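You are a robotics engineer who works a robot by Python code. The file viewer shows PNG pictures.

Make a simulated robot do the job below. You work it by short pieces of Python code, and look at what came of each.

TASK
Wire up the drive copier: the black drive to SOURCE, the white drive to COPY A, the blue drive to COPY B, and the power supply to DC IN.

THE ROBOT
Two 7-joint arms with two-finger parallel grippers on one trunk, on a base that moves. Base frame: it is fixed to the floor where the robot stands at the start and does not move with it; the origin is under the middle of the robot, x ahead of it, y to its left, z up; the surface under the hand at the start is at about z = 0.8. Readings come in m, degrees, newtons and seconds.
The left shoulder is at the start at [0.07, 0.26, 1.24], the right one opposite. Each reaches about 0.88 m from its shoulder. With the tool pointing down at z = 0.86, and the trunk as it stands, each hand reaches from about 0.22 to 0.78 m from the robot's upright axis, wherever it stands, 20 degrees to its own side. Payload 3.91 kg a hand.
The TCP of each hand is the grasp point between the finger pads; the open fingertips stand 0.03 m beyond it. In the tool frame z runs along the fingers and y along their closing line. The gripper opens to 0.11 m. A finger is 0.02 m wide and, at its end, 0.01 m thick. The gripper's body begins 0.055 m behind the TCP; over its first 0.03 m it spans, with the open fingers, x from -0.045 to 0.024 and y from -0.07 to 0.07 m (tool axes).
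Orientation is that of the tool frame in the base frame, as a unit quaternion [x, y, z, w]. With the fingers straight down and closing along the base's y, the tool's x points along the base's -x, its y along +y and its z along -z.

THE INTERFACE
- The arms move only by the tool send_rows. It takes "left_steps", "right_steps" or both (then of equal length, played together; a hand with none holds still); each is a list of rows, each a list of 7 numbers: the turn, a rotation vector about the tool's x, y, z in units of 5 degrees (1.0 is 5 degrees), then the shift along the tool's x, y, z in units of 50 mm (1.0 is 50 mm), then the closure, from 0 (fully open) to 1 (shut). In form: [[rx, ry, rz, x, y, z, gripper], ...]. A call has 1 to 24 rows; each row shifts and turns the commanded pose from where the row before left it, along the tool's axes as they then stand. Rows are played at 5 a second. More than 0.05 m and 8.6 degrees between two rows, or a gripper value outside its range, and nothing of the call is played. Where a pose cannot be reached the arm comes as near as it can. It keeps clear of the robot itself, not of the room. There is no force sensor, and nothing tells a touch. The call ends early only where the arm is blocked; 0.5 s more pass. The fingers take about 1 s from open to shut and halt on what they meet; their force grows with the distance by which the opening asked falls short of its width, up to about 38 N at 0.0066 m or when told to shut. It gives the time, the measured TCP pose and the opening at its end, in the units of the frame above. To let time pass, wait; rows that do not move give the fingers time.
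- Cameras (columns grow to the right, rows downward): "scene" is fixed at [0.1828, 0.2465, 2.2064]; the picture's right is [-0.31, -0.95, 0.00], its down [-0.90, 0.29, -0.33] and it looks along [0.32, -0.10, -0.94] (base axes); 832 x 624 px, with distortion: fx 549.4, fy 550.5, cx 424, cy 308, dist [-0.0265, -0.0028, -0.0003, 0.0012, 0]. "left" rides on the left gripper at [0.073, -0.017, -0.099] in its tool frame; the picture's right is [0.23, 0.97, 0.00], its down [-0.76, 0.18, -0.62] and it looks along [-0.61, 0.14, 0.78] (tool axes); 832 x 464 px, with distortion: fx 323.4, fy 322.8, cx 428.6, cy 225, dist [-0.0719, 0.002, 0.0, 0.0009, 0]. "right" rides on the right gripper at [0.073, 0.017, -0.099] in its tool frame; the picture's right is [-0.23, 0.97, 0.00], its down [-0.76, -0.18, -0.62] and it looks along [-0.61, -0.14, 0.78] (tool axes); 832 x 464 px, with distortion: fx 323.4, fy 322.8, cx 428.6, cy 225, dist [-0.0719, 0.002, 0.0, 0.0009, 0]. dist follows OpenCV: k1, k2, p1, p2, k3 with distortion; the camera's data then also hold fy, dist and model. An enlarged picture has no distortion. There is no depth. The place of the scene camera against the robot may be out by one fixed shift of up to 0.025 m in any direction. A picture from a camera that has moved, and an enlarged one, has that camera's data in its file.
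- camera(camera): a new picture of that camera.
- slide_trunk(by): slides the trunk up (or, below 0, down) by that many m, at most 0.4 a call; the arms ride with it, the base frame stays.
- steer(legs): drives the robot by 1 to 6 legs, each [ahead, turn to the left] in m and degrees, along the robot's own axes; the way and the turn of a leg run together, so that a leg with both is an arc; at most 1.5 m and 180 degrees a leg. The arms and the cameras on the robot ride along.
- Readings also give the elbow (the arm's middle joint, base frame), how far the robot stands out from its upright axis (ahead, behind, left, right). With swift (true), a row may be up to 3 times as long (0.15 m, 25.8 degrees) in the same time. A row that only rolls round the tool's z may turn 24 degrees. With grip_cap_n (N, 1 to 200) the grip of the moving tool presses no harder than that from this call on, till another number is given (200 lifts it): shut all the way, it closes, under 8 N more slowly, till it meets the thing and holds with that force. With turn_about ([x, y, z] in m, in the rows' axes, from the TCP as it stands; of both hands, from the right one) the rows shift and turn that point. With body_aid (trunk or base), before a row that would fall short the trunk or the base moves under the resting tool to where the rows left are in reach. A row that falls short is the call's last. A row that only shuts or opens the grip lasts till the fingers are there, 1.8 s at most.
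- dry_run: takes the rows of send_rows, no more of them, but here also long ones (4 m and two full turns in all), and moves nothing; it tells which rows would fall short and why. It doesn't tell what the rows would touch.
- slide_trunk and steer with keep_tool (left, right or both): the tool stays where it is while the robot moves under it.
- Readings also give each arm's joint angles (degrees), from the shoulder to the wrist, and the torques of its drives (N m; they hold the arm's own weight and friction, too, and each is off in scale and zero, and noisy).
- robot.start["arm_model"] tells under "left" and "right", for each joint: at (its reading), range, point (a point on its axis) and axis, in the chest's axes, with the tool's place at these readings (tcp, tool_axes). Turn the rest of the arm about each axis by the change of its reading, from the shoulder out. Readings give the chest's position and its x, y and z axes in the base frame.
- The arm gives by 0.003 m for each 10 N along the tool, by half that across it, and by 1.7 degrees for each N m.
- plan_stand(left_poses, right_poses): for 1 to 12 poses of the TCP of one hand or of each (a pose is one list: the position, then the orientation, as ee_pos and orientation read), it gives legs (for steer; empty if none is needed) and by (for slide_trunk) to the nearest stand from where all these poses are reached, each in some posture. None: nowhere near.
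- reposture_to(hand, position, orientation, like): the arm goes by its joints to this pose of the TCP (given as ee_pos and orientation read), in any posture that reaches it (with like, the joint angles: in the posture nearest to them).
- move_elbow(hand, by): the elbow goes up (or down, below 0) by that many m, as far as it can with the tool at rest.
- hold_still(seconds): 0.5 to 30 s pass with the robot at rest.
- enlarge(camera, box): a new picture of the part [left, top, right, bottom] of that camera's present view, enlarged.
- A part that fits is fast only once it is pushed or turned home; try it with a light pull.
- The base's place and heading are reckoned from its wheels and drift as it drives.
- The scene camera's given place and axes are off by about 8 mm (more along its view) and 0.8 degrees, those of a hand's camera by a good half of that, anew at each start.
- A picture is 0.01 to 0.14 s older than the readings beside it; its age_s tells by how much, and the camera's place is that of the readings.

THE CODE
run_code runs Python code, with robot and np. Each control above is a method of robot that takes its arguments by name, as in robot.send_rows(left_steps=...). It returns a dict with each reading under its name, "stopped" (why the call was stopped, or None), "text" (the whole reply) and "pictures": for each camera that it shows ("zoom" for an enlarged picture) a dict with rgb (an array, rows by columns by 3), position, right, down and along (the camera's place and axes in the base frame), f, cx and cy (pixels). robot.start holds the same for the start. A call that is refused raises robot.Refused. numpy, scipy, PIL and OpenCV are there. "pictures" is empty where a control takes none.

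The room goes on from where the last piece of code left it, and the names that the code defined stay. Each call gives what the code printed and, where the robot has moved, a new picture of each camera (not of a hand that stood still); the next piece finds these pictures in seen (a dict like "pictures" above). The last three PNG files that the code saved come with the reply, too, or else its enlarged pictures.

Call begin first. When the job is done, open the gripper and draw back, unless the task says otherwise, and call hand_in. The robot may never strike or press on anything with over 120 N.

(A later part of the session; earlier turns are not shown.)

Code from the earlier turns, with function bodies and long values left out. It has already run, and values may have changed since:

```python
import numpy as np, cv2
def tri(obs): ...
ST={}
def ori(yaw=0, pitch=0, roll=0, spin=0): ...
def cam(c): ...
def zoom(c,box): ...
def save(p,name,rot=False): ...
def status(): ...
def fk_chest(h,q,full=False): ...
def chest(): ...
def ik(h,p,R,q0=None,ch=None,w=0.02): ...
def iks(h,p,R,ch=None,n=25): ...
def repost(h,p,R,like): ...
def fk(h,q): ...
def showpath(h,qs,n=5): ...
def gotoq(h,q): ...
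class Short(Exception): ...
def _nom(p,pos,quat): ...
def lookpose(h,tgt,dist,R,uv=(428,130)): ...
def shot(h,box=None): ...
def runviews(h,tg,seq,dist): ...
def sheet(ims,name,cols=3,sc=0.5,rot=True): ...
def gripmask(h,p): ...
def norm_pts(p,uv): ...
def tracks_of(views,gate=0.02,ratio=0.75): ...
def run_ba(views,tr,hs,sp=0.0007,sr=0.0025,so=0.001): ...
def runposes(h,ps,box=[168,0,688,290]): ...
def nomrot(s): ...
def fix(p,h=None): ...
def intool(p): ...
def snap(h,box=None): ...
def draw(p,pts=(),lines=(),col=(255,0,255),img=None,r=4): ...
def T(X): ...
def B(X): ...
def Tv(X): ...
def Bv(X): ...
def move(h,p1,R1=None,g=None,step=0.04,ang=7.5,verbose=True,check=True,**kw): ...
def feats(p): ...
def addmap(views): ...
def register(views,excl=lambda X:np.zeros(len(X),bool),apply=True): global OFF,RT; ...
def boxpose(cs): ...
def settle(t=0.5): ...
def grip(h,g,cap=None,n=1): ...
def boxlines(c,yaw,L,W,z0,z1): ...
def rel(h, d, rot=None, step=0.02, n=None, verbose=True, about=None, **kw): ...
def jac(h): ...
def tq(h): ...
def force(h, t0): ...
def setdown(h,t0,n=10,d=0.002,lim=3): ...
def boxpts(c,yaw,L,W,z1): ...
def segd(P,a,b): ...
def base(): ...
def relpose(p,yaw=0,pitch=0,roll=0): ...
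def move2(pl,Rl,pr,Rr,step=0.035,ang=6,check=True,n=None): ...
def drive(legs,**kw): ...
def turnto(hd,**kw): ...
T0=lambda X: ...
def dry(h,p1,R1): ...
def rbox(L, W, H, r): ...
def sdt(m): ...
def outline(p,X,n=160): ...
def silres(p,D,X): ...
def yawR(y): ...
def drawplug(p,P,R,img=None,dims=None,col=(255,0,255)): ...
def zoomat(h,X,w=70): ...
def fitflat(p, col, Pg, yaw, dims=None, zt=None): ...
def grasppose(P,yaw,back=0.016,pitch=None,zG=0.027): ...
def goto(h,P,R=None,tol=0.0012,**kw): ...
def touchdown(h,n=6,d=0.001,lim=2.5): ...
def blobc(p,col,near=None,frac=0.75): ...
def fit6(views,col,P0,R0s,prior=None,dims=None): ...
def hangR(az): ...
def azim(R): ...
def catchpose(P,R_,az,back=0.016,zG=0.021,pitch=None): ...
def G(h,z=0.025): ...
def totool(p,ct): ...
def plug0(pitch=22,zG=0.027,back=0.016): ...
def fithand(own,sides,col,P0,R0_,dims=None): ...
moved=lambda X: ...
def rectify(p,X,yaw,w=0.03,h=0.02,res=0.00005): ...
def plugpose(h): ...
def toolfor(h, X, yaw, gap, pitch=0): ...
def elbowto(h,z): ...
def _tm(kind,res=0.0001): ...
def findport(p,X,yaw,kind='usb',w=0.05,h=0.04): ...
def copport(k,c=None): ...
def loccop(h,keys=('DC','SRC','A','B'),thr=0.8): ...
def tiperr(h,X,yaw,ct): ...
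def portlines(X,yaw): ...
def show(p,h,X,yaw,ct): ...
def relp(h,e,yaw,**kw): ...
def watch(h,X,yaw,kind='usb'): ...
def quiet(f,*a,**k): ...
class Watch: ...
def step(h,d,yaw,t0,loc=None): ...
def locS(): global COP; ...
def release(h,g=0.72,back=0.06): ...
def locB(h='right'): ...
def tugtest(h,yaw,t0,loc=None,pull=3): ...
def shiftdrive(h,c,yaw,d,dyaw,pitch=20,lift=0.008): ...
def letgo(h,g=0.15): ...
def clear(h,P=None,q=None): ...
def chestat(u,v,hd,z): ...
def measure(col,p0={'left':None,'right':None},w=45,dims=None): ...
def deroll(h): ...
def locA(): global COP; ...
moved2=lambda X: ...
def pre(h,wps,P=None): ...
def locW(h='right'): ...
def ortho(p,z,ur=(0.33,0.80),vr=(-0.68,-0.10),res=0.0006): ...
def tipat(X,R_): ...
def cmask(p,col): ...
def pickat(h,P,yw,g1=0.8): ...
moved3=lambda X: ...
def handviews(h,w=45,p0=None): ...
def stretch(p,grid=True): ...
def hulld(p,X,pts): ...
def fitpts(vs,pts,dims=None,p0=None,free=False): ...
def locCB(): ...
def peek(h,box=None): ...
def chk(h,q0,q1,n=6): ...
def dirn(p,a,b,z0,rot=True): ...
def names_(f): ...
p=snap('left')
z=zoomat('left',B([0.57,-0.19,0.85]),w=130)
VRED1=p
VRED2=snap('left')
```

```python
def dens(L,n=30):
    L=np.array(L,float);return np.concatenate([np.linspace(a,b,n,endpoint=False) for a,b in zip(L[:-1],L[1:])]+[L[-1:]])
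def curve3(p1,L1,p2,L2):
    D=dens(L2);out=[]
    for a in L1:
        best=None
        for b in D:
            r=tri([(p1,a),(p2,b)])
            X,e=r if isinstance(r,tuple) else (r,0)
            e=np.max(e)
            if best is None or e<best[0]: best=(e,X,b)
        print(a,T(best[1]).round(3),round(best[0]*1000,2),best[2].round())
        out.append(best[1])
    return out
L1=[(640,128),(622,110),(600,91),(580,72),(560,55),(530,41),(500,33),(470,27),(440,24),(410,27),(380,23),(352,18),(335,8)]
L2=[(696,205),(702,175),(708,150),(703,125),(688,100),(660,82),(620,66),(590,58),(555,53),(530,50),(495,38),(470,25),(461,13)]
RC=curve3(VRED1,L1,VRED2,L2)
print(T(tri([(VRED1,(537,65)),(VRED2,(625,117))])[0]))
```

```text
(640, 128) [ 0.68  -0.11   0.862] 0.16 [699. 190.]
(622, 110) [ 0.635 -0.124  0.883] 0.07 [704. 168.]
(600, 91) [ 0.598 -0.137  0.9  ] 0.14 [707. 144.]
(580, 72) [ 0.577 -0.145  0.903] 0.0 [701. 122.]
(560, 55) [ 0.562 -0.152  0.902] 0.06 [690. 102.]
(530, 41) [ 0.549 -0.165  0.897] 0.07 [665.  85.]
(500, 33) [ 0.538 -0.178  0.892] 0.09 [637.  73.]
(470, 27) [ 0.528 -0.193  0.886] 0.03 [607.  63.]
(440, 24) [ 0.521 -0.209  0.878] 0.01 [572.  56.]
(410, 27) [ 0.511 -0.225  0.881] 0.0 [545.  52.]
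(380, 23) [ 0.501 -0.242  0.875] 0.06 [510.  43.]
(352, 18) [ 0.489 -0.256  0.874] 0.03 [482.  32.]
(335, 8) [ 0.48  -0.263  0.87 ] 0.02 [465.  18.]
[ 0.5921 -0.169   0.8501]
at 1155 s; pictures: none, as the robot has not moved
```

```python
Rn=ori(-45,10)
def tcp_for(X,R): return B(X)-R[:,2]*0.03
W=[tcp_for([0.57,-0.20,0.98],Rn),tcp_for([0.571,-0.118,0.95],Rn),tcp_for([0.571,-0.118,0.88],Rn),tcp_for([0.571,-0.225,0.88],Rn)]
pre('left',[(w,Rn) for w in W])
```

```text
[ 0.566 -0.196  1.01 ] [  76   54 -108  124  -63  -30  138] 0.0 20 [0.6  0.05 1.35] {'upper': 227, 'fore': 201, 'wrist': 150, 'body': 105, 'cam': 148, 'fing': 119}
[ 0.567 -0.114  0.98 ] [ 56  68 -91 122 -58 -32 117] 0.0 22 [0.54 0.14 1.33] {'upper': 207, 'fore': 137, 'wrist': 71, 'body': 20, 'cam': 90, 'fing': 36}
[ 0.567 -0.114  0.91 ] [ 36  64 -76 111 -50 -35 103] 0.0 33 [0.51 0.14 1.27] {'upper': 158, 'fore': 68, 'wrist': 47, 'body': 12, 'cam': 56, 'fing': 52}
[ 0.567 -0.221  0.91 ] [ 52  48 -91 107 -57 -37 120] 0.0 27 [0.57 0.04 1.25] {'upper': 131, 'fore': 113, 'wrist': 148, 'body': 118, 'cam': 131, 'fing': 144}
at 1155 s; pictures: none, as the robot has not moved
```

```python
for ro in (0,10,-10):
    Rn=ori(-40,8,ro);print(ro,Tv(Rn[:,2]).round(2))
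    W=[tcp_for([0.53,-0.20,0.97],Rn),tcp_for([0.528,-0.142,0.94],Rn),tcp_for([0.528,-0.142,0.878],Rn),tcp_for([0.571,-0.225,0.878],Rn)]
    pre('left',[(w,Rn) for w in W])
```

```text
0 [ 0.11 -0.09 -0.99]
[ 0.527 -0.197  1.   ] [  77   49 -114  129  -64  -34  152] 0.0 15 [0.61 0.02 1.35] {'upper': 221, 'fore': 203, 'wrist': 167, 'body': 113, 'cam': 179, 'fing': 118}
[ 0.525 -0.139  0.97 ] [  61   61 -101  127  -61  -38  135] 0.0 17 [0.56 0.1  1.31] {'upper': 191, 'fore': 150, 'wrist': 112, 'body': 55, 'cam': 136, 'fing': 58}
[ 0.525 -0.139  0.908] [ 41  59 -85 116 -55 -41 120] 0.0 28 [0.53 0.11 1.26] {'upper': 143, 'fore': 94, 'wrist': 89, 'body': 39, 'cam': 106, 'fing': 52}
[ 0.568 -0.222  0.908] [ 55  47 -94 106 -59 -36 128] 0.0 25 [0.58 0.02 1.26] {'upper': 134, 'fore': 118, 'wrist': 153, 'body': 121, 'cam': 141, 'fing': 142}
10 [ 0.22  0.04 -0.98]
[ 0.523 -0.201  0.999] [  73   39 -110  130  -84  -39  172] 0.11 0 [ 0.62 -0.04  1.32] {'upper': 197, 'fore': 206, 'wrist': 191, 'body': 129, 'cam': 195, 'fing': 120}
[ 0.521 -0.143  0.969] [  74   48 -122  129  -68  -46  158] 0.0 14 [0.61 0.02 1.33] {'upper': 204, 'fore': 177, 'wrist': 137, 'body': 73, 'cam': 151, 'fing': 62}
[ 0.521 -0.143  0.907] [  54   51 -103  118  -64  -51  139] 0.0 20 [0.57 0.05 1.26] {'upper': 138, 'fore': 114, 'wrist': 114, 'body': 53, 'cam': 122, 'fing': 62}
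[ 0.564 -0.226  0.907] [  63   38 -107  107  -66  -42  144] 0.0 18 [ 0.6  -0.04  1.27] {'upper': 145, 'fore': 148, 'wrist': 176, 'body': 136, 'cam': 160, 'fing': 151}
-10 [-0.   -0.22 -0.98]
[ 0.53  -0.193  0.999] [ 65  60 -98 126 -59 -26 136] 0.0 18 [0.57 0.09 1.33] {'upper': 202, 'fore': 174, 'wrist': 140, 'body': 98, 'cam': 159, 'fing': 109}
[ 0.528 -0.135  0.969] [ 48  68 -85 123 -54 -26 120] 0.0 21 [0.53 0.15 1.31] {'upper': 193, 'fore': 126, 'wrist': 85, 'body': 38, 'cam': 118, 'fing': 48}
[ 0.528 -0.135  0.907] [ 33  64 -74 113 -49 -28 109] 0.0 31 [0.51 0.14 1.26] {'upper': 154, 'fore': 69, 'wrist': 62, 'body': 24, 'cam': 88, 'fing': 45}
[ 0.571 -0.218  0.907] [ 48  52 -84 104 -54 -26 117] 0.0 30 [0.56 0.06 1.25] {'upper': 131, 'fore': 96, 'wrist': 117, 'body': 100, 'cam': 121, 'fing': 137}
at 1155 s; pictures: none, as the robot has not moved
```

```python
Rn=ori(-47,8,6)
move('left',tcp_for([0.53,-0.22,0.975],Rn),Rn,g=1.0)
move('left',tcp_for([0.527,-0.143,0.94],Rn),Rn);settle();print(clear('left'))
p=snap('left')
save(draw(p,[B([0.527,-0.143,0.878]),B([0.571,-0.225,0.878])],[RC]),'a.png',rot=True)
z=zoom('scene',[540,200,700,380]);save(z,'b.png')
```

```text
left at T [ 0.525  -0.2193  1.0056] err mm [ 0.1 -0.3  1.1] deg [-0.1  0.1  0.1] w 0.0 q [  84   38 -124  130  -66  -36  159]
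left at T [ 0.5216 -0.1413  0.9703] err mm [-0.3  0.8  0.8] deg [0.  0.  0.1] w 0.0 q [  76   53 -124  128  -55  -44  138]
{'upper': 219, 'fore': 167, 'wrist': 126, 'body': 64, 'cam': 137, 'fing': 101}
at 1159 s; pictures: scene, left, a.png, b.png
```

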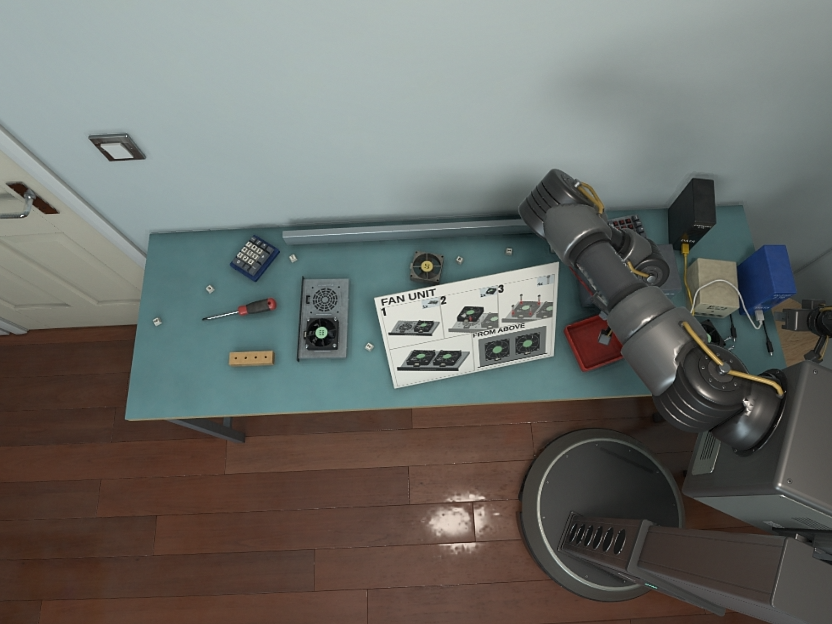

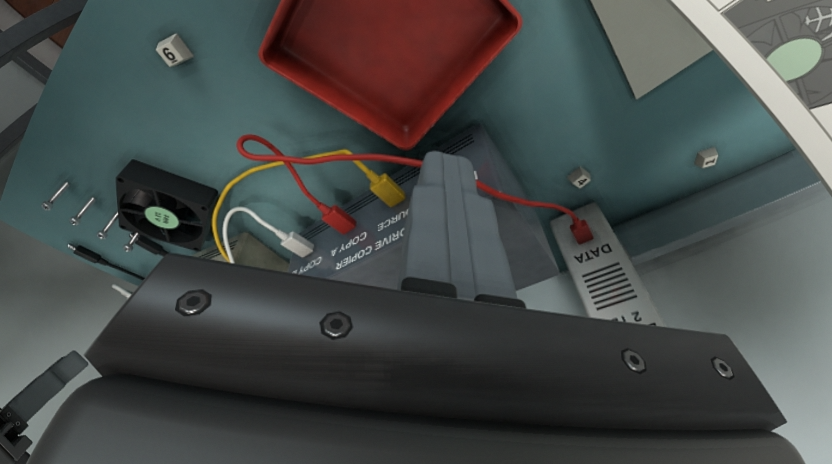

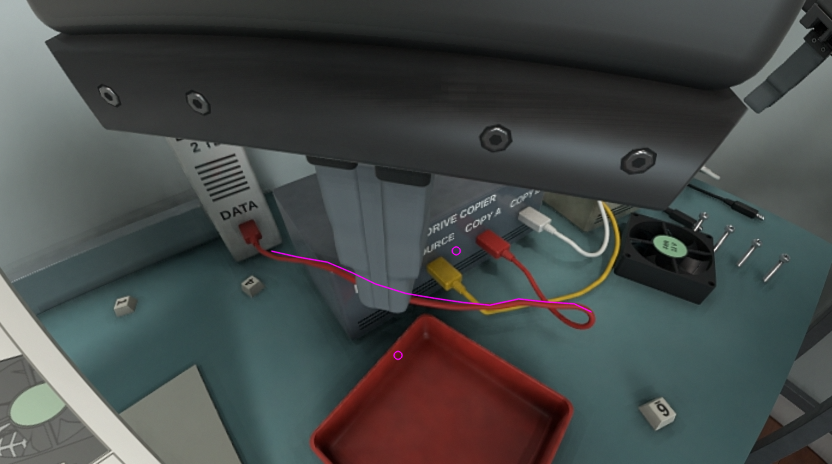

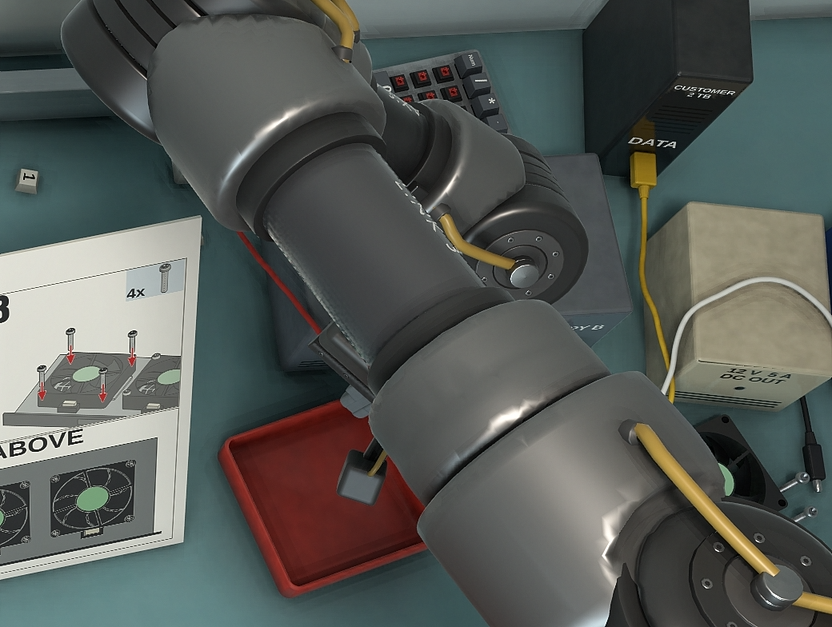

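```python
move('left',tcp_for([0.527,-0.143,0.876],Rn),Rn,step=0.02);settle();print(clear('left'))
t0=tq('left')
move('left',tcp_for([0.555,-0.19,0.876],Rn),Rn,step=0.01);settle()
print(force('left',t0))
p=snap('left');save(p,'a.png',rot=True)
```

```text
left at T [ 0.5223 -0.1416  0.9067] err mm [0.4 0.4 1.2] deg [ 0.  -0.4  0.2] w 0.0 q [  67   51 -124  119  -43  -46  127]
{'upper': 178, 'fore': 116, 'wrist': 104, 'body': 50, 'cam': 108, 'fing': 99}
left at T [ 0.5485 -0.1893  0.905 ] err mm [-1.4 -0.3 -0.5] deg [0.1 0.2 0. ] w 0.0 q [  70   44 -122  112  -48  -40  131]
[ 2.3769 -2.4589 -0.579 ]
at 1163 s; pictures: scene, left, a.png
```

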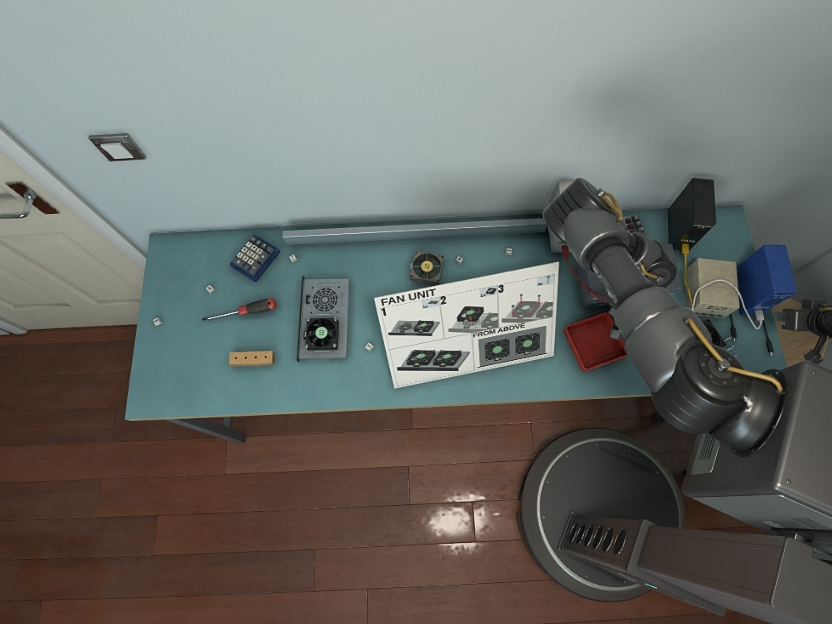

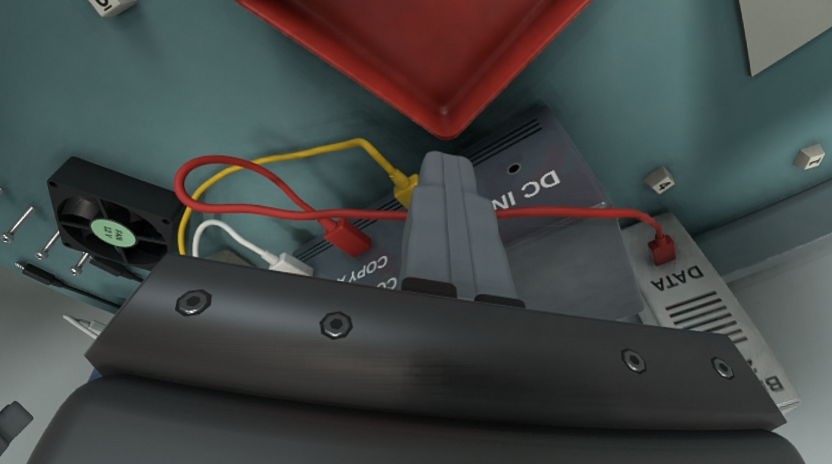

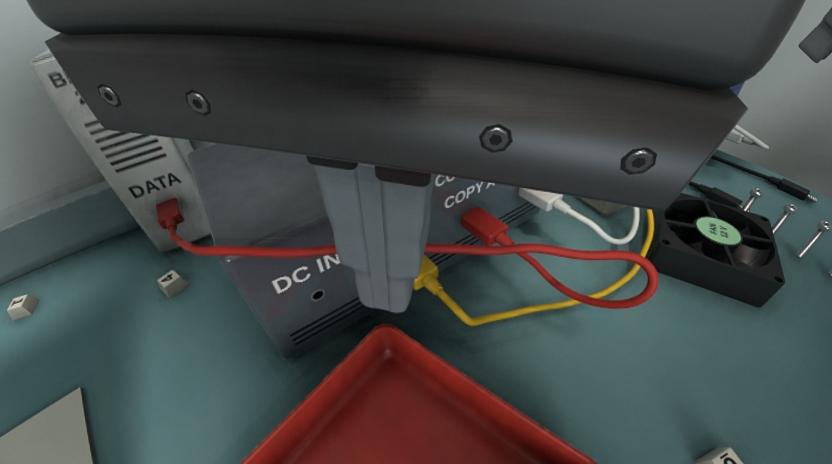

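```python
move('left',tcp_for([0.571,-0.222,0.876],Rn),Rn,step=0.01);settle()
print(force('left',t0))
p=snap('left');save(p,'a.png',rot=True)
move('left',tcp_for([0.573,-0.238,0.876],Rn),Rn,step=0.01);settle()
print(force('left',t0))
p=snap('left');save(p,'b.png',rot=True)
move('left',tcp_for([0.55,-0.17,0.876],Rn),Rn,step=0.015);settle()
p=snap('left');save(p,'c.png',rot=True)
```

```text
left at T [ 0.5667 -0.2206  0.9058] err mm [0.8 0.4 0.3] deg [ 0.  -0.1 -0.4] w 0.0 q [  70   40 -120  108  -50  -37  132]
[ 3.5394 -4.3624 -1.1851]
left at T [ 0.5671 -0.2382  0.9042] err mm [-0.8 -1.1 -1.3] deg [-0.1 -0.1  0.1] w 0.0 q [  71   37 -121  106  -51  -36  135]
[ 4.5919 -4.8032 -2.2263]
left at T [ 0.5456 -0.1698  0.9063] err mm [ 0.7 -0.8  0.8] deg [0.  0.3 0.2] w 0.0 q [  69   48 -122  114  -46  -40  128]
at 1168 s; pictures: scene, left, a.png, b.png, c.png
```

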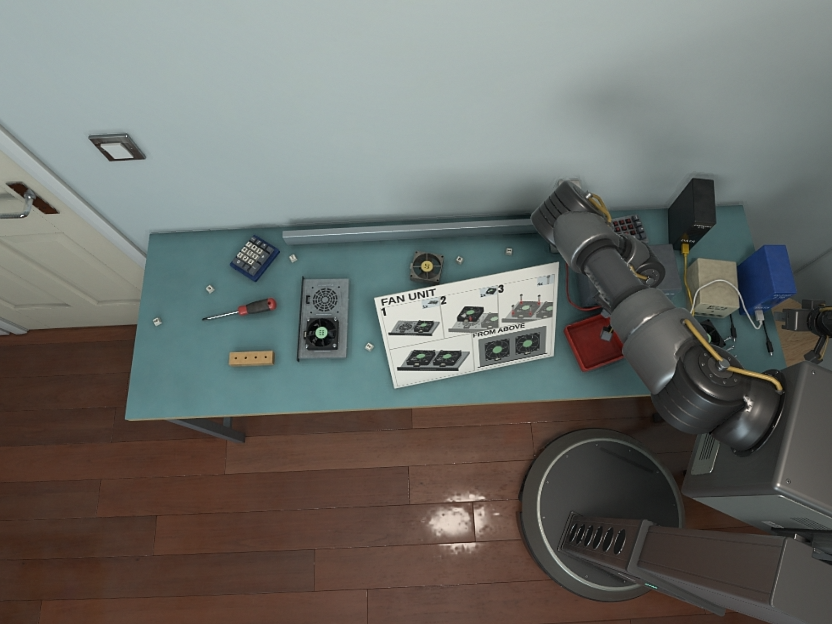

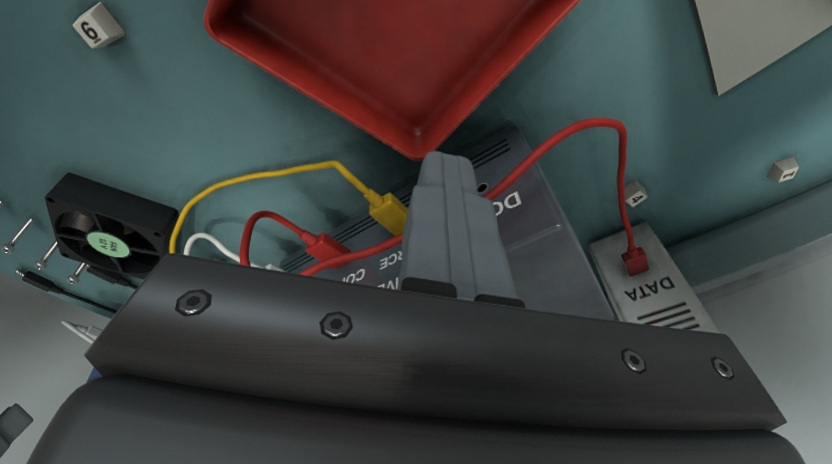

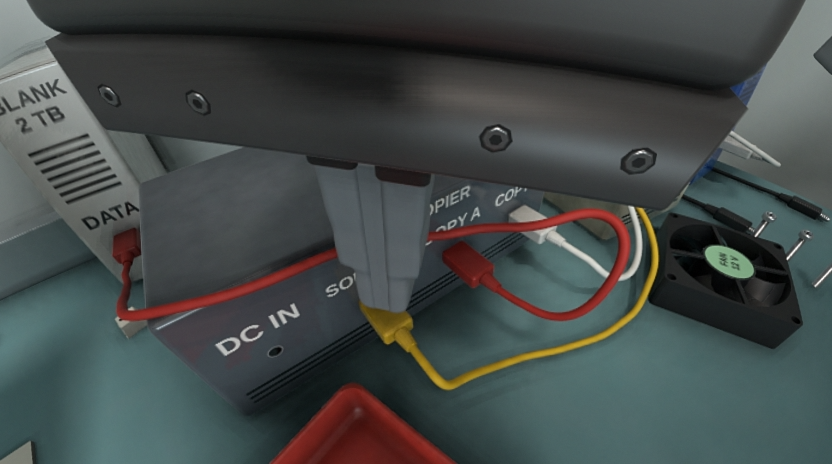

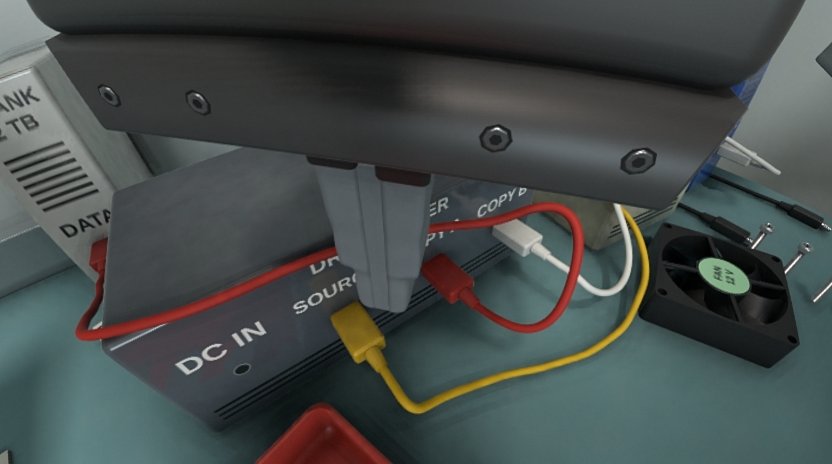

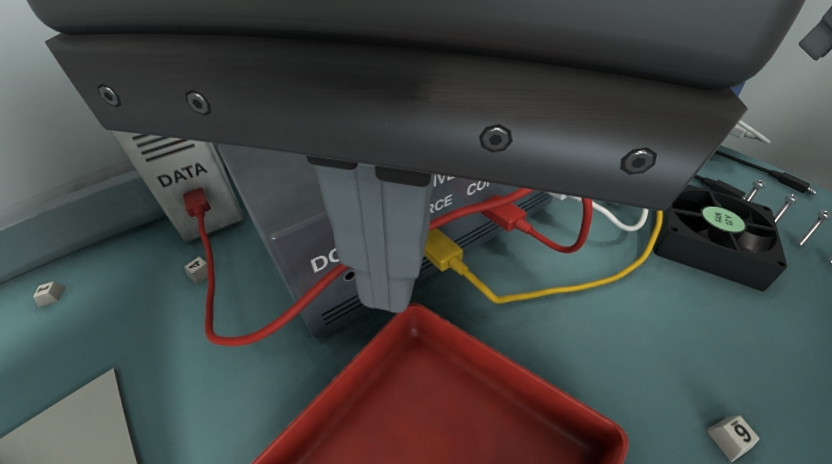

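```python
move('left',tcp_for([0.53,-0.17,0.90],Rn),Rn,step=0.015)
move('left',B([0.525,-0.19,0.99]),ori(-47,8,6),g=0.0);settle()
VRED1=snap('left')
move('left',B([0.50,-0.27,0.98]),ori(-40,10));settle()
VRED2=snap('left')
save(stretch(VRED1),'a.png');save(stretch(VRED2),'b.png')
```

```text
left at T [ 0.525  -0.1691  0.9313] err mm [ 0.1 -0.1  1.8] deg [-0.1 -0.2 -0.3] w 0.0 q [  71   47 -122  121  -52  -44  136]
left at T [ 0.5244 -0.191   0.99  ] err mm [-0.6 -1.   0. ] deg [ 0.2 -0.3 -0.1] w 0.1099 q [  81   43 -123  129  -64  -40  153]
left at T [ 0.4997 -0.2711  0.9799] err mm [-0.3 -1.1 -0.1] deg [ 0.1  0.2 -0.1] w 0.1099 q [  77   33 -119  125  -62  -38  165]
at 1172 s; pictures: scene, left, a.png, b.png
```

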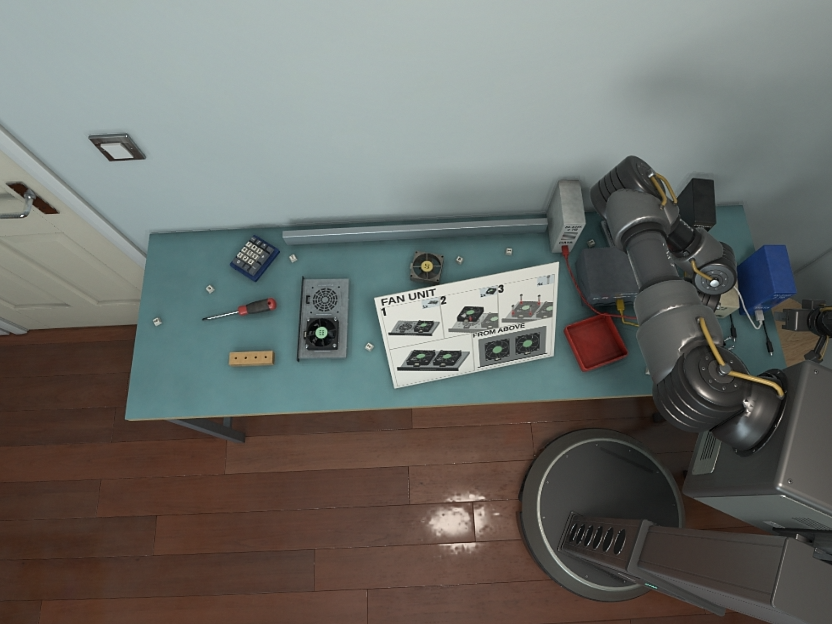

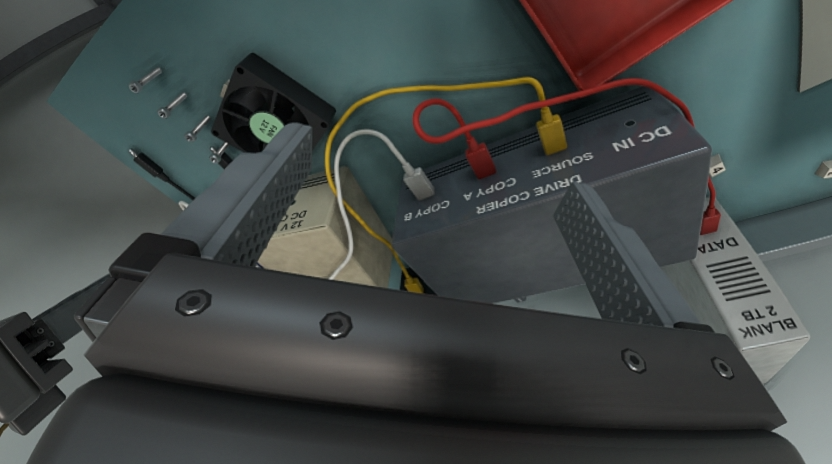

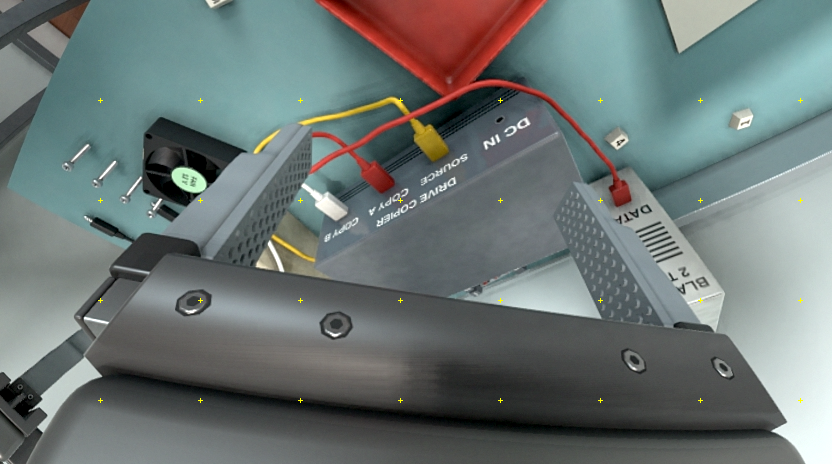

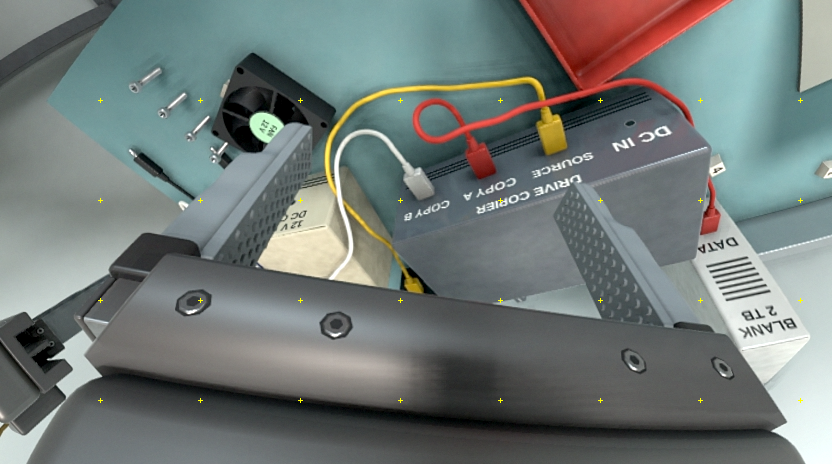

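```python
pre('left',[(B([0.51,-0.21,0.97]),ori(-85,0)),(B([0.57,-0.21,0.97]),ori(-85,0))])
move('left',B([0.50,-0.21,0.96]),ori(-85,-5),g=0.6);settle();print(clear('left'))
VRED1=snap('left')
move('left',B([0.575,-0.21,0.96]),ori(-85,-5));settle();print(clear('left'))
VRED2=snap('left')
save(stretch(VRED1),'a.png');save(stretch(VRED2),'b.png')
```

```text
[ 0.51 -0.21  0.97] [  75   42 -116  122  -64  -28  109] 0.0 20 [ 0.62 -0.02  1.33] {'upper': 207, 'fore': 197, 'wrist': 179, 'body': 161, 'cam': 132, 'fing': 173}
[ 0.57 -0.21  0.97] [  76   45 -112  112  -63  -21   97] 0.0 21 [ 0.61 -0.    1.34] {'upper': 215, 'fore': 195, 'wrist': 161, 'body': 165, 'cam': 101, 'fing': 178}
left at T [ 0.5013 -0.2104  0.9603] err mm [ 1.3 -0.4  0.3] deg [-0.   0.3  0.2] w 0.0445 q [  78   36 -124  120  -63  -25  115]
{'upper': 220, 'fore': 212, 'wrist': 188, 'body': 163, 'cam': 141, 'fing': 168}
left at T [ 0.5748 -0.2087  0.9587] err mm [-0.2  1.3 -1.3] deg [-0.2 -0.3 -0. ] w 0.0445 q [  82   39 -124  108  -60  -17  101]
{'upper': 235, 'fore': 211, 'wrist': 168, 'body': 169, 'cam': 105, 'fing': 175}
at 1177 s; pictures: scene, left, a.png, b.png
```

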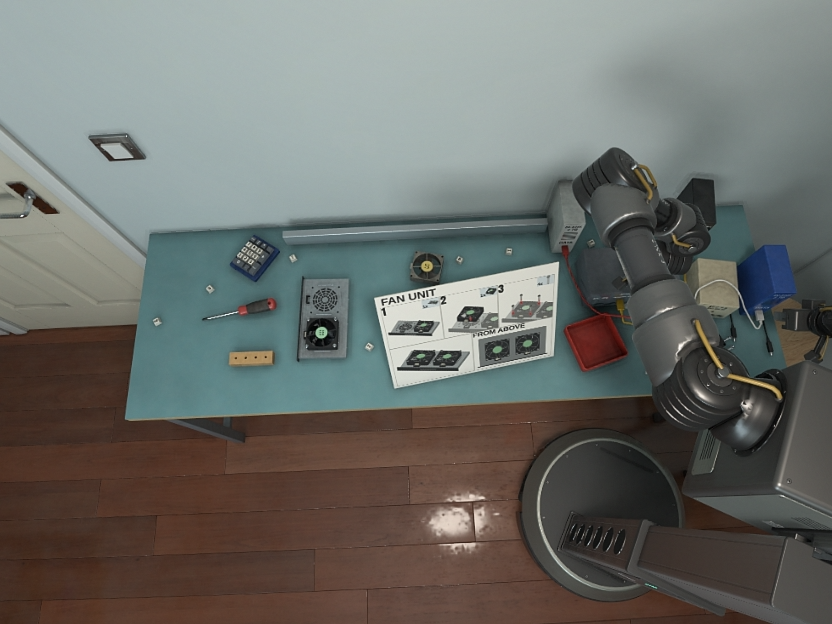

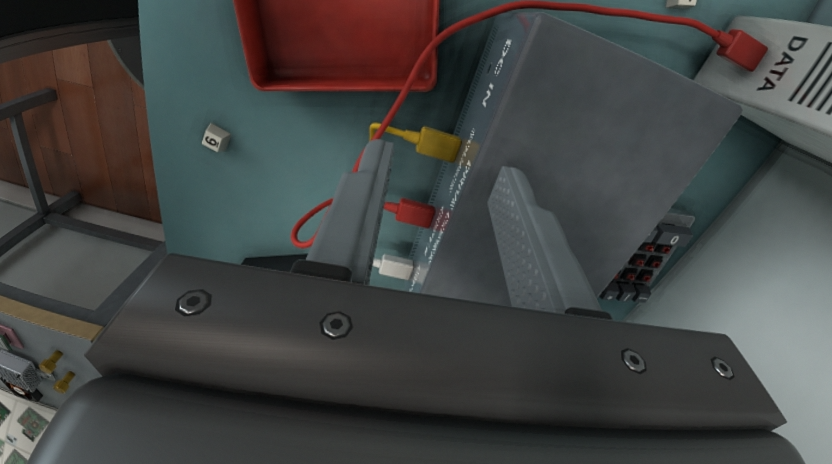

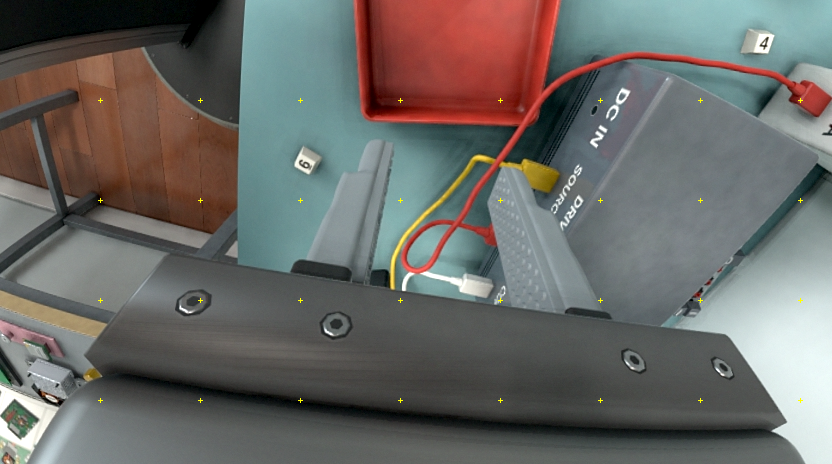

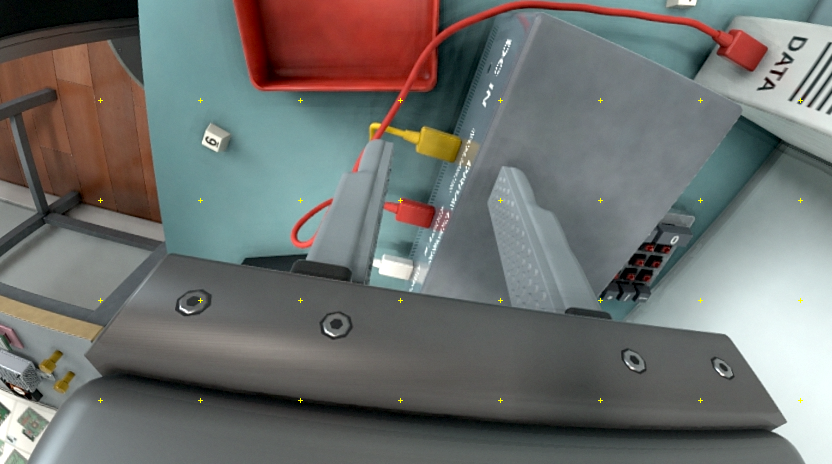

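```python
L1=[(790,84),(770,74),(700,61),(640,55),(600,63),(560,81),(540,102),(526,125),(510,148),(495,168)]
L2=[(725,40),(700,25),(640,15),(580,7),(530,4),(490,13),(450,32),(430,48),(412,78),(398,104),(380,135),(365,155)]
RC=curve3(VRED1,L1,VRED2,L2)
print(T(tri([(VRED1,(594,110)),(VRED2,(490,69))])[0]))
```

```text
(790, 84) [ 0.678 -0.111  0.882] 0.02 [698.  25.]
(770, 74) [ 0.696 -0.105  0.849] 0.05 [688.  23.]
(700, 61) [ 0.645 -0.117  0.845] 0.06 [604.  10.]
(640, 55) [ 0.601 -0.13   0.851] 0.01 [530.   4.]
(600, 63) [ 0.58  -0.143  0.851] 0.1 [486.  15.]
(560, 81) [ 0.562 -0.16   0.851] 0.01 [445.  36.]
(540, 102) [ 0.554 -0.175  0.857] 0.1 [423.  59.]
(526, 125) [ 0.55  -0.189  0.863] 0.1 [409.  84.]
(510, 148) [ 0.546 -0.205  0.866] 0.02 [394. 110.]
(495, 168) [ 0.542 -0.219  0.868] 0.05 [381. 133.]
[ 0.5942 -0.1686  0.8471]
at 1177 s; pictures: none, as the robot has not moved
```

```python
Rn=ori(-104,0)
Xg=np.array([0.552,-0.183,0.860])
def tcp_c(X,R): return B(X)-R[:,2]*0.021
pre('left',[(tcp_c(Xg+[0,0,0.05],Rn),Rn),(tcp_c(Xg,Rn),Rn),(tcp_c([0.60,-0.17,0.94],Rn),Rn),(tcp_c([0.635,-0.21,0.907],Rn),Rn)])
move('left',tcp_c(Xg+[0,0,0.055],Rn),Rn,g=0.77)
goto('left',tcp_c(Xg,Rn),Rn,step=0.015);print(clear('left'))
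p=snap('left');save(draw(p,[B(Xg)]),'a.png',rot=True)
```

```text
[ 0.552 -0.183  0.931] [  66   48 -107  111  -61  -27   72] 0.0 23 [0.59 0.02 1.3 ] {'upper': 177, 'fore': 146, 'wrist': 131, 'body': 133, 'cam': 60, 'fing': 137}
[ 0.552 -0.183  0.881] [  56   47 -100  102  -59  -29   63] 0.0 25 [0.58 0.03 1.26] {'upper': 136, 'fore': 104, 'wrist': 122, 'body': 122, 'cam': 49, 'fing': 136}
[ 0.6   -0.17   0.961] [  73   51 -108  107  -62  -19   67] 0.0 22 [0.6  0.04 1.34] {'upper': 210, 'fore': 167, 'wrist': 116, 'body': 116, 'cam': 43, 'fing': 130}
[ 0.635 -0.21   0.928] [  69   44 -105   93  -61  -16   61] 0.0 23 [ 0.61 -0.01  1.31] {'upper': 184, 'fore': 163, 'wrist': 154, 'body': 147, 'cam': 86, 'fing': 175}
left at T [ 0.5523 -0.184   0.9371] err mm [ 0.3 -1.   1.1] deg [ 0.2 -0.  -0.3] w 0.0254 q [  76   45 -123  112  -53  -24   76]
left at T [ 0.5515 -0.1825  0.8808] err mm [-0.5  0.5 -0.2] w 0.0254 q [  68   43 -122  103  -46  -25   69]
{'upper': 175, 'fore': 124, 'wrist': 121, 'body': 122, 'cam': 48, 'fing': 139}
at 1180 s; pictures: scene, left, a.png
```

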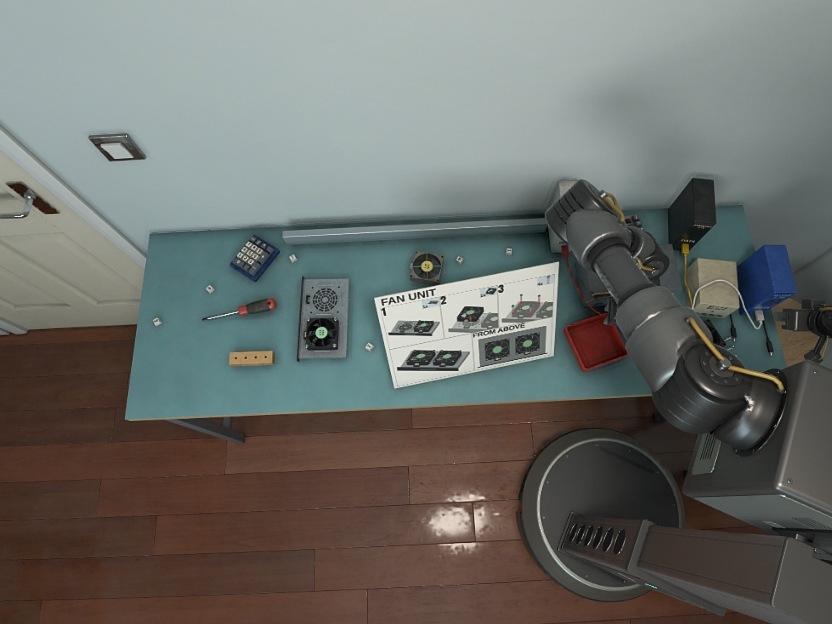

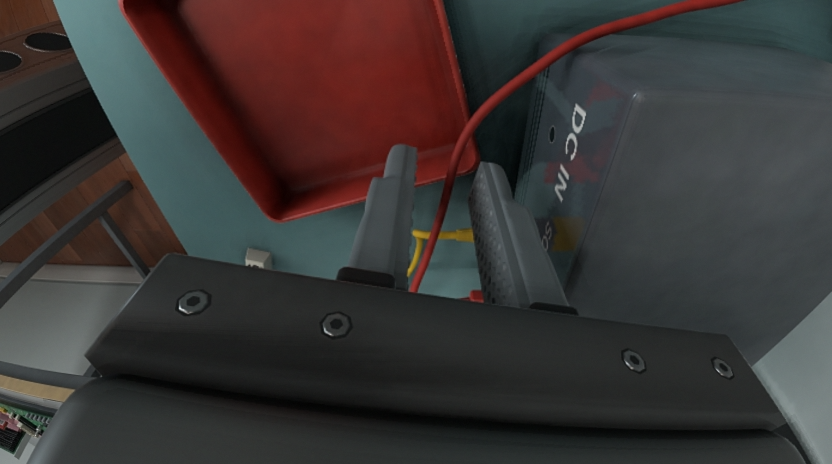

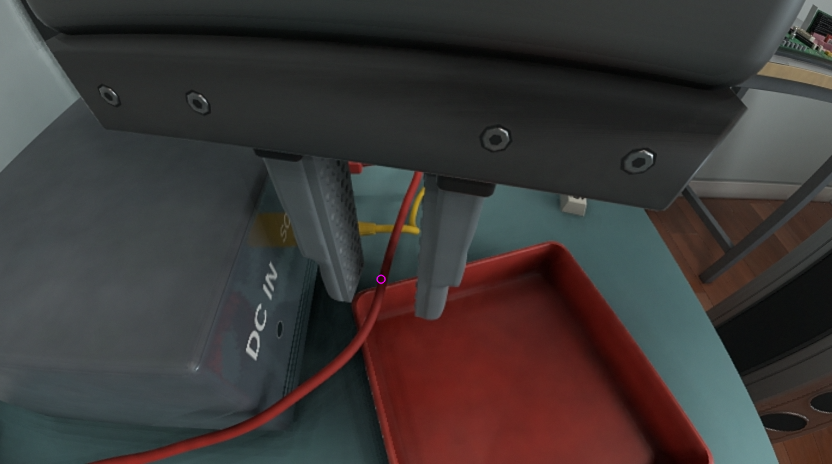

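```python
grip('left',0.93);grip('left',0.978);settle()
print(ST['left_width'])
t0=tq('left')
move('left',tcp_c([0.562,-0.178,0.905],Rn),Rn,step=0.012);settle();print(force('left',t0))
p=snap('left');save(p,'a.png',rot=True)
move('left',tcp_c([0.595,-0.178,0.93],Rn),Rn,step=0.012);settle();print(force('left',t0),clear('left'))
p=snap('left');save(p,'b.png',rot=True)
```

```text
left width 0.007 None
left width 0.0038 None
0.0038
left at T [ 0.5635 -0.1769  0.926 ] err mm [1.5 1.1 0. ] deg [-0.1 -0.1 -0.2] w 0.0038 q [  74   47 -121  109  -52  -24   71]
[-3.5254 -3.558   3.6615]
left at T [ 0.5934 -0.1746  0.9487] err mm [-1.6  3.4 -2.3] deg [0.5 0.2 0.2] w 0.0038 q [  79   47 -122  108  -54  -18   71]
[ 1.5614 -7.2722  5.6462] {'upper': 227, 'fore': 169, 'wrist': 120, 'body': 119, 'cam': 47, 'fing': 141}
at 1186 s; pictures: scene, left, a.png, b.png
```

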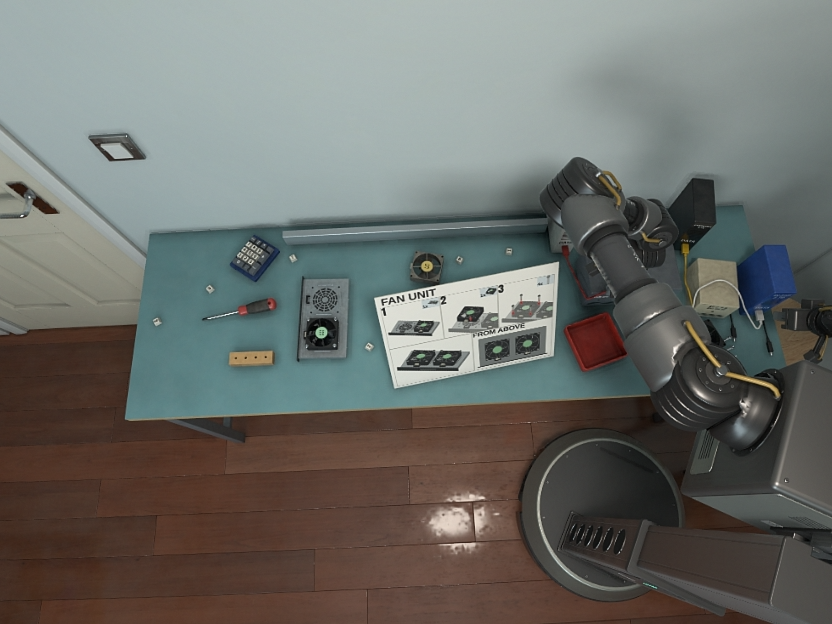

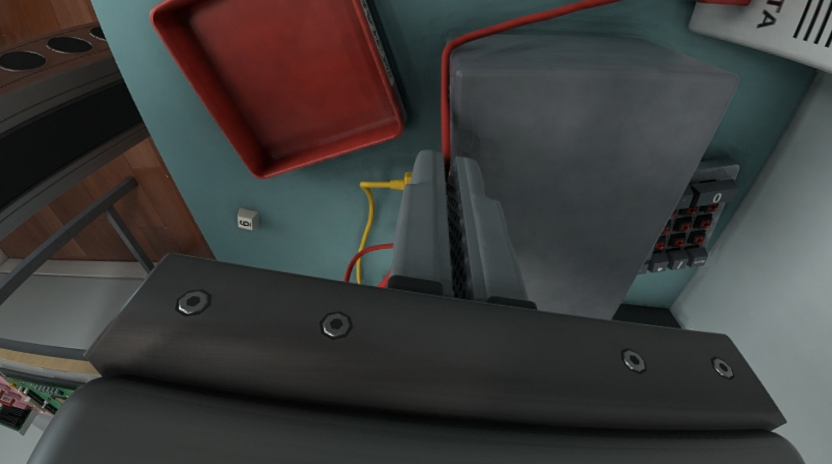

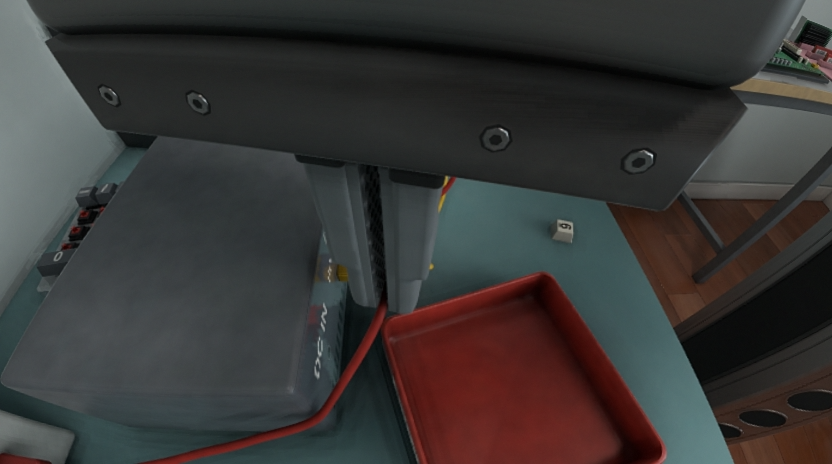

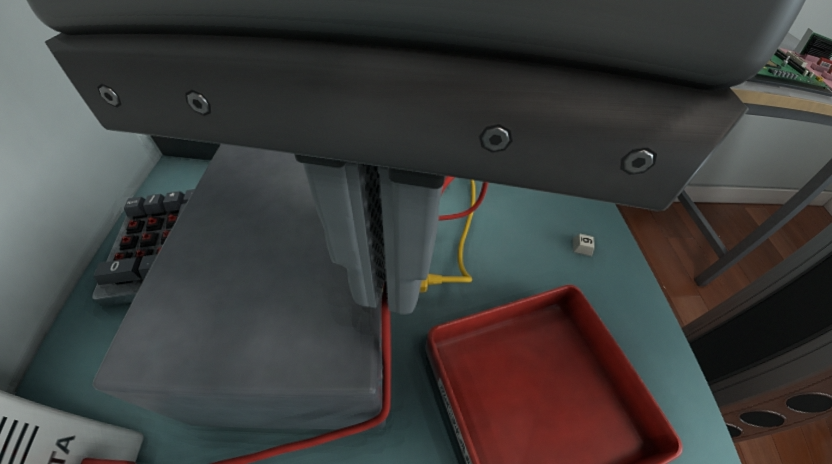

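```python
move('left',tcp_c([0.592,-0.168,0.918],Rn),Rn,step=0.012)
R2=ori(-115,-18)
pre('left',[(tcp_c([0.595,-0.13,0.92],R2),R2),(tcp_c([0.61,-0.125,0.94],R2),R2),(tcp_c([0.635,-0.16,0.945],R2),R2)])
settle();print(force('left',t0))
```

```text
left at T [ 0.592  -0.1719  0.9425] err mm [-0.  -3.9  3.5] deg [-0.6 -0.1 -0.4] w 0.0038 q [  78   48 -122  107  -52  -19   69]
[ 0.592 -0.136  0.94 ] [  78   40 -125  107  -69  -27   74] 0.0 15 [ 0.62 -0.04  1.34] {'upper': 212, 'fore': 179, 'wrist': 118, 'body': 87, 'cam': 46, 'fing': 101}
[ 0.607 -0.131  0.96 ] [  81   42 -126  108  -70  -25   72] 0.0 14 [ 0.62 -0.03  1.36] {'upper': 232, 'fore': 190, 'wrist': 115, 'body': 83, 'cam': 43, 'fing': 99}
[ 0.632 -0.166  0.965] [  83   37 -126  102  -69  -20   71] 0.0 15 [ 0.63 -0.06  1.36] {'upper': 242, 'fore': 217, 'wrist': 148, 'body': 111, 'cam': 80, 'fing': 140}
[ 1.4845 -1.8732 -0.5601]
at 1188 s; pictures: scene, left
```

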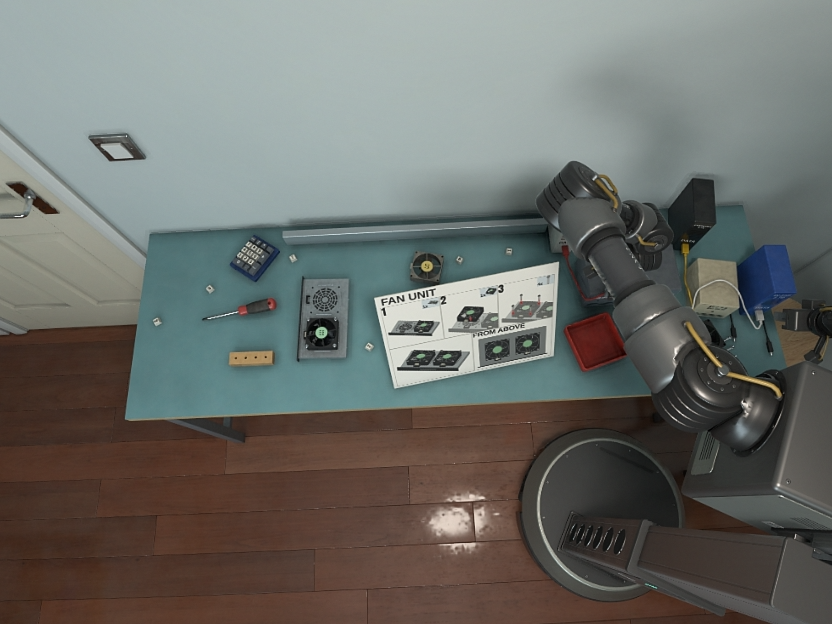

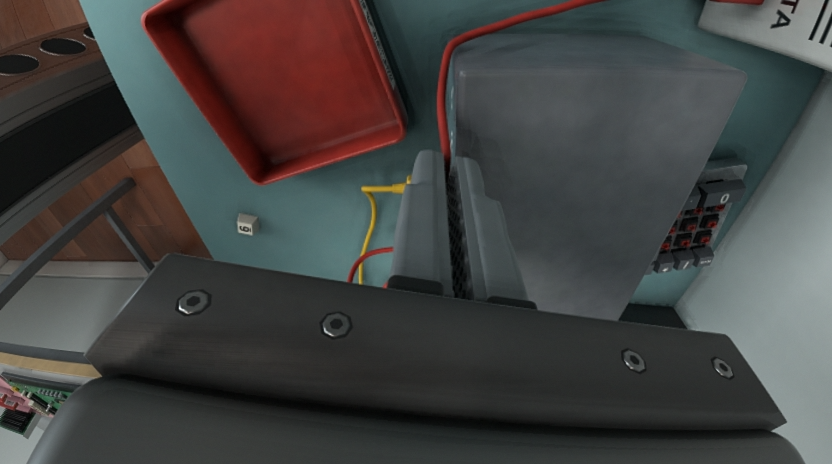

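```python
R2=ori(-115,-20)
move('left',tcp_c([0.59,-0.13,0.92],R2),R2,step=0.012,ang=5);settle();print(force('left',t0),clear('left'))
p=snap('left');save(p,'a.png',rot=True)
move('left',tcp_c([0.605,-0.128,0.945],R2),R2,step=0.012);settle();print(force('left',t0),clear('left'))
p=snap('left');save(p,'b.png',rot=True)
```

```text
left at T [ 0.5857 -0.1367  0.939 ] err mm [-1.3 -0.2 -0.7] deg [ 0.  -0.1  0.5] w 0.0038 q [  77   38 -125  107  -72  -28   77]
[ 1.0411 -0.1858  4.2284] {'upper': 210, 'fore': 183, 'wrist': 124, 'body': 93, 'cam': 53, 'fing': 98}
left at T [ 0.6015 -0.1344  0.9667] err mm [-0.5  0.1  2. ] deg [-0.1  0.4 -0.3] w 0.0038 q [  80   40 -124  109  -74  -25   75]
[ 0.4674 -1.3187  2.4056] {'upper': 228, 'fore': 198, 'wrist': 124, 'body': 91, 'cam': 53, 'fing': 99}
at 1191 s; pictures: scene, left, a.png, b.png
```

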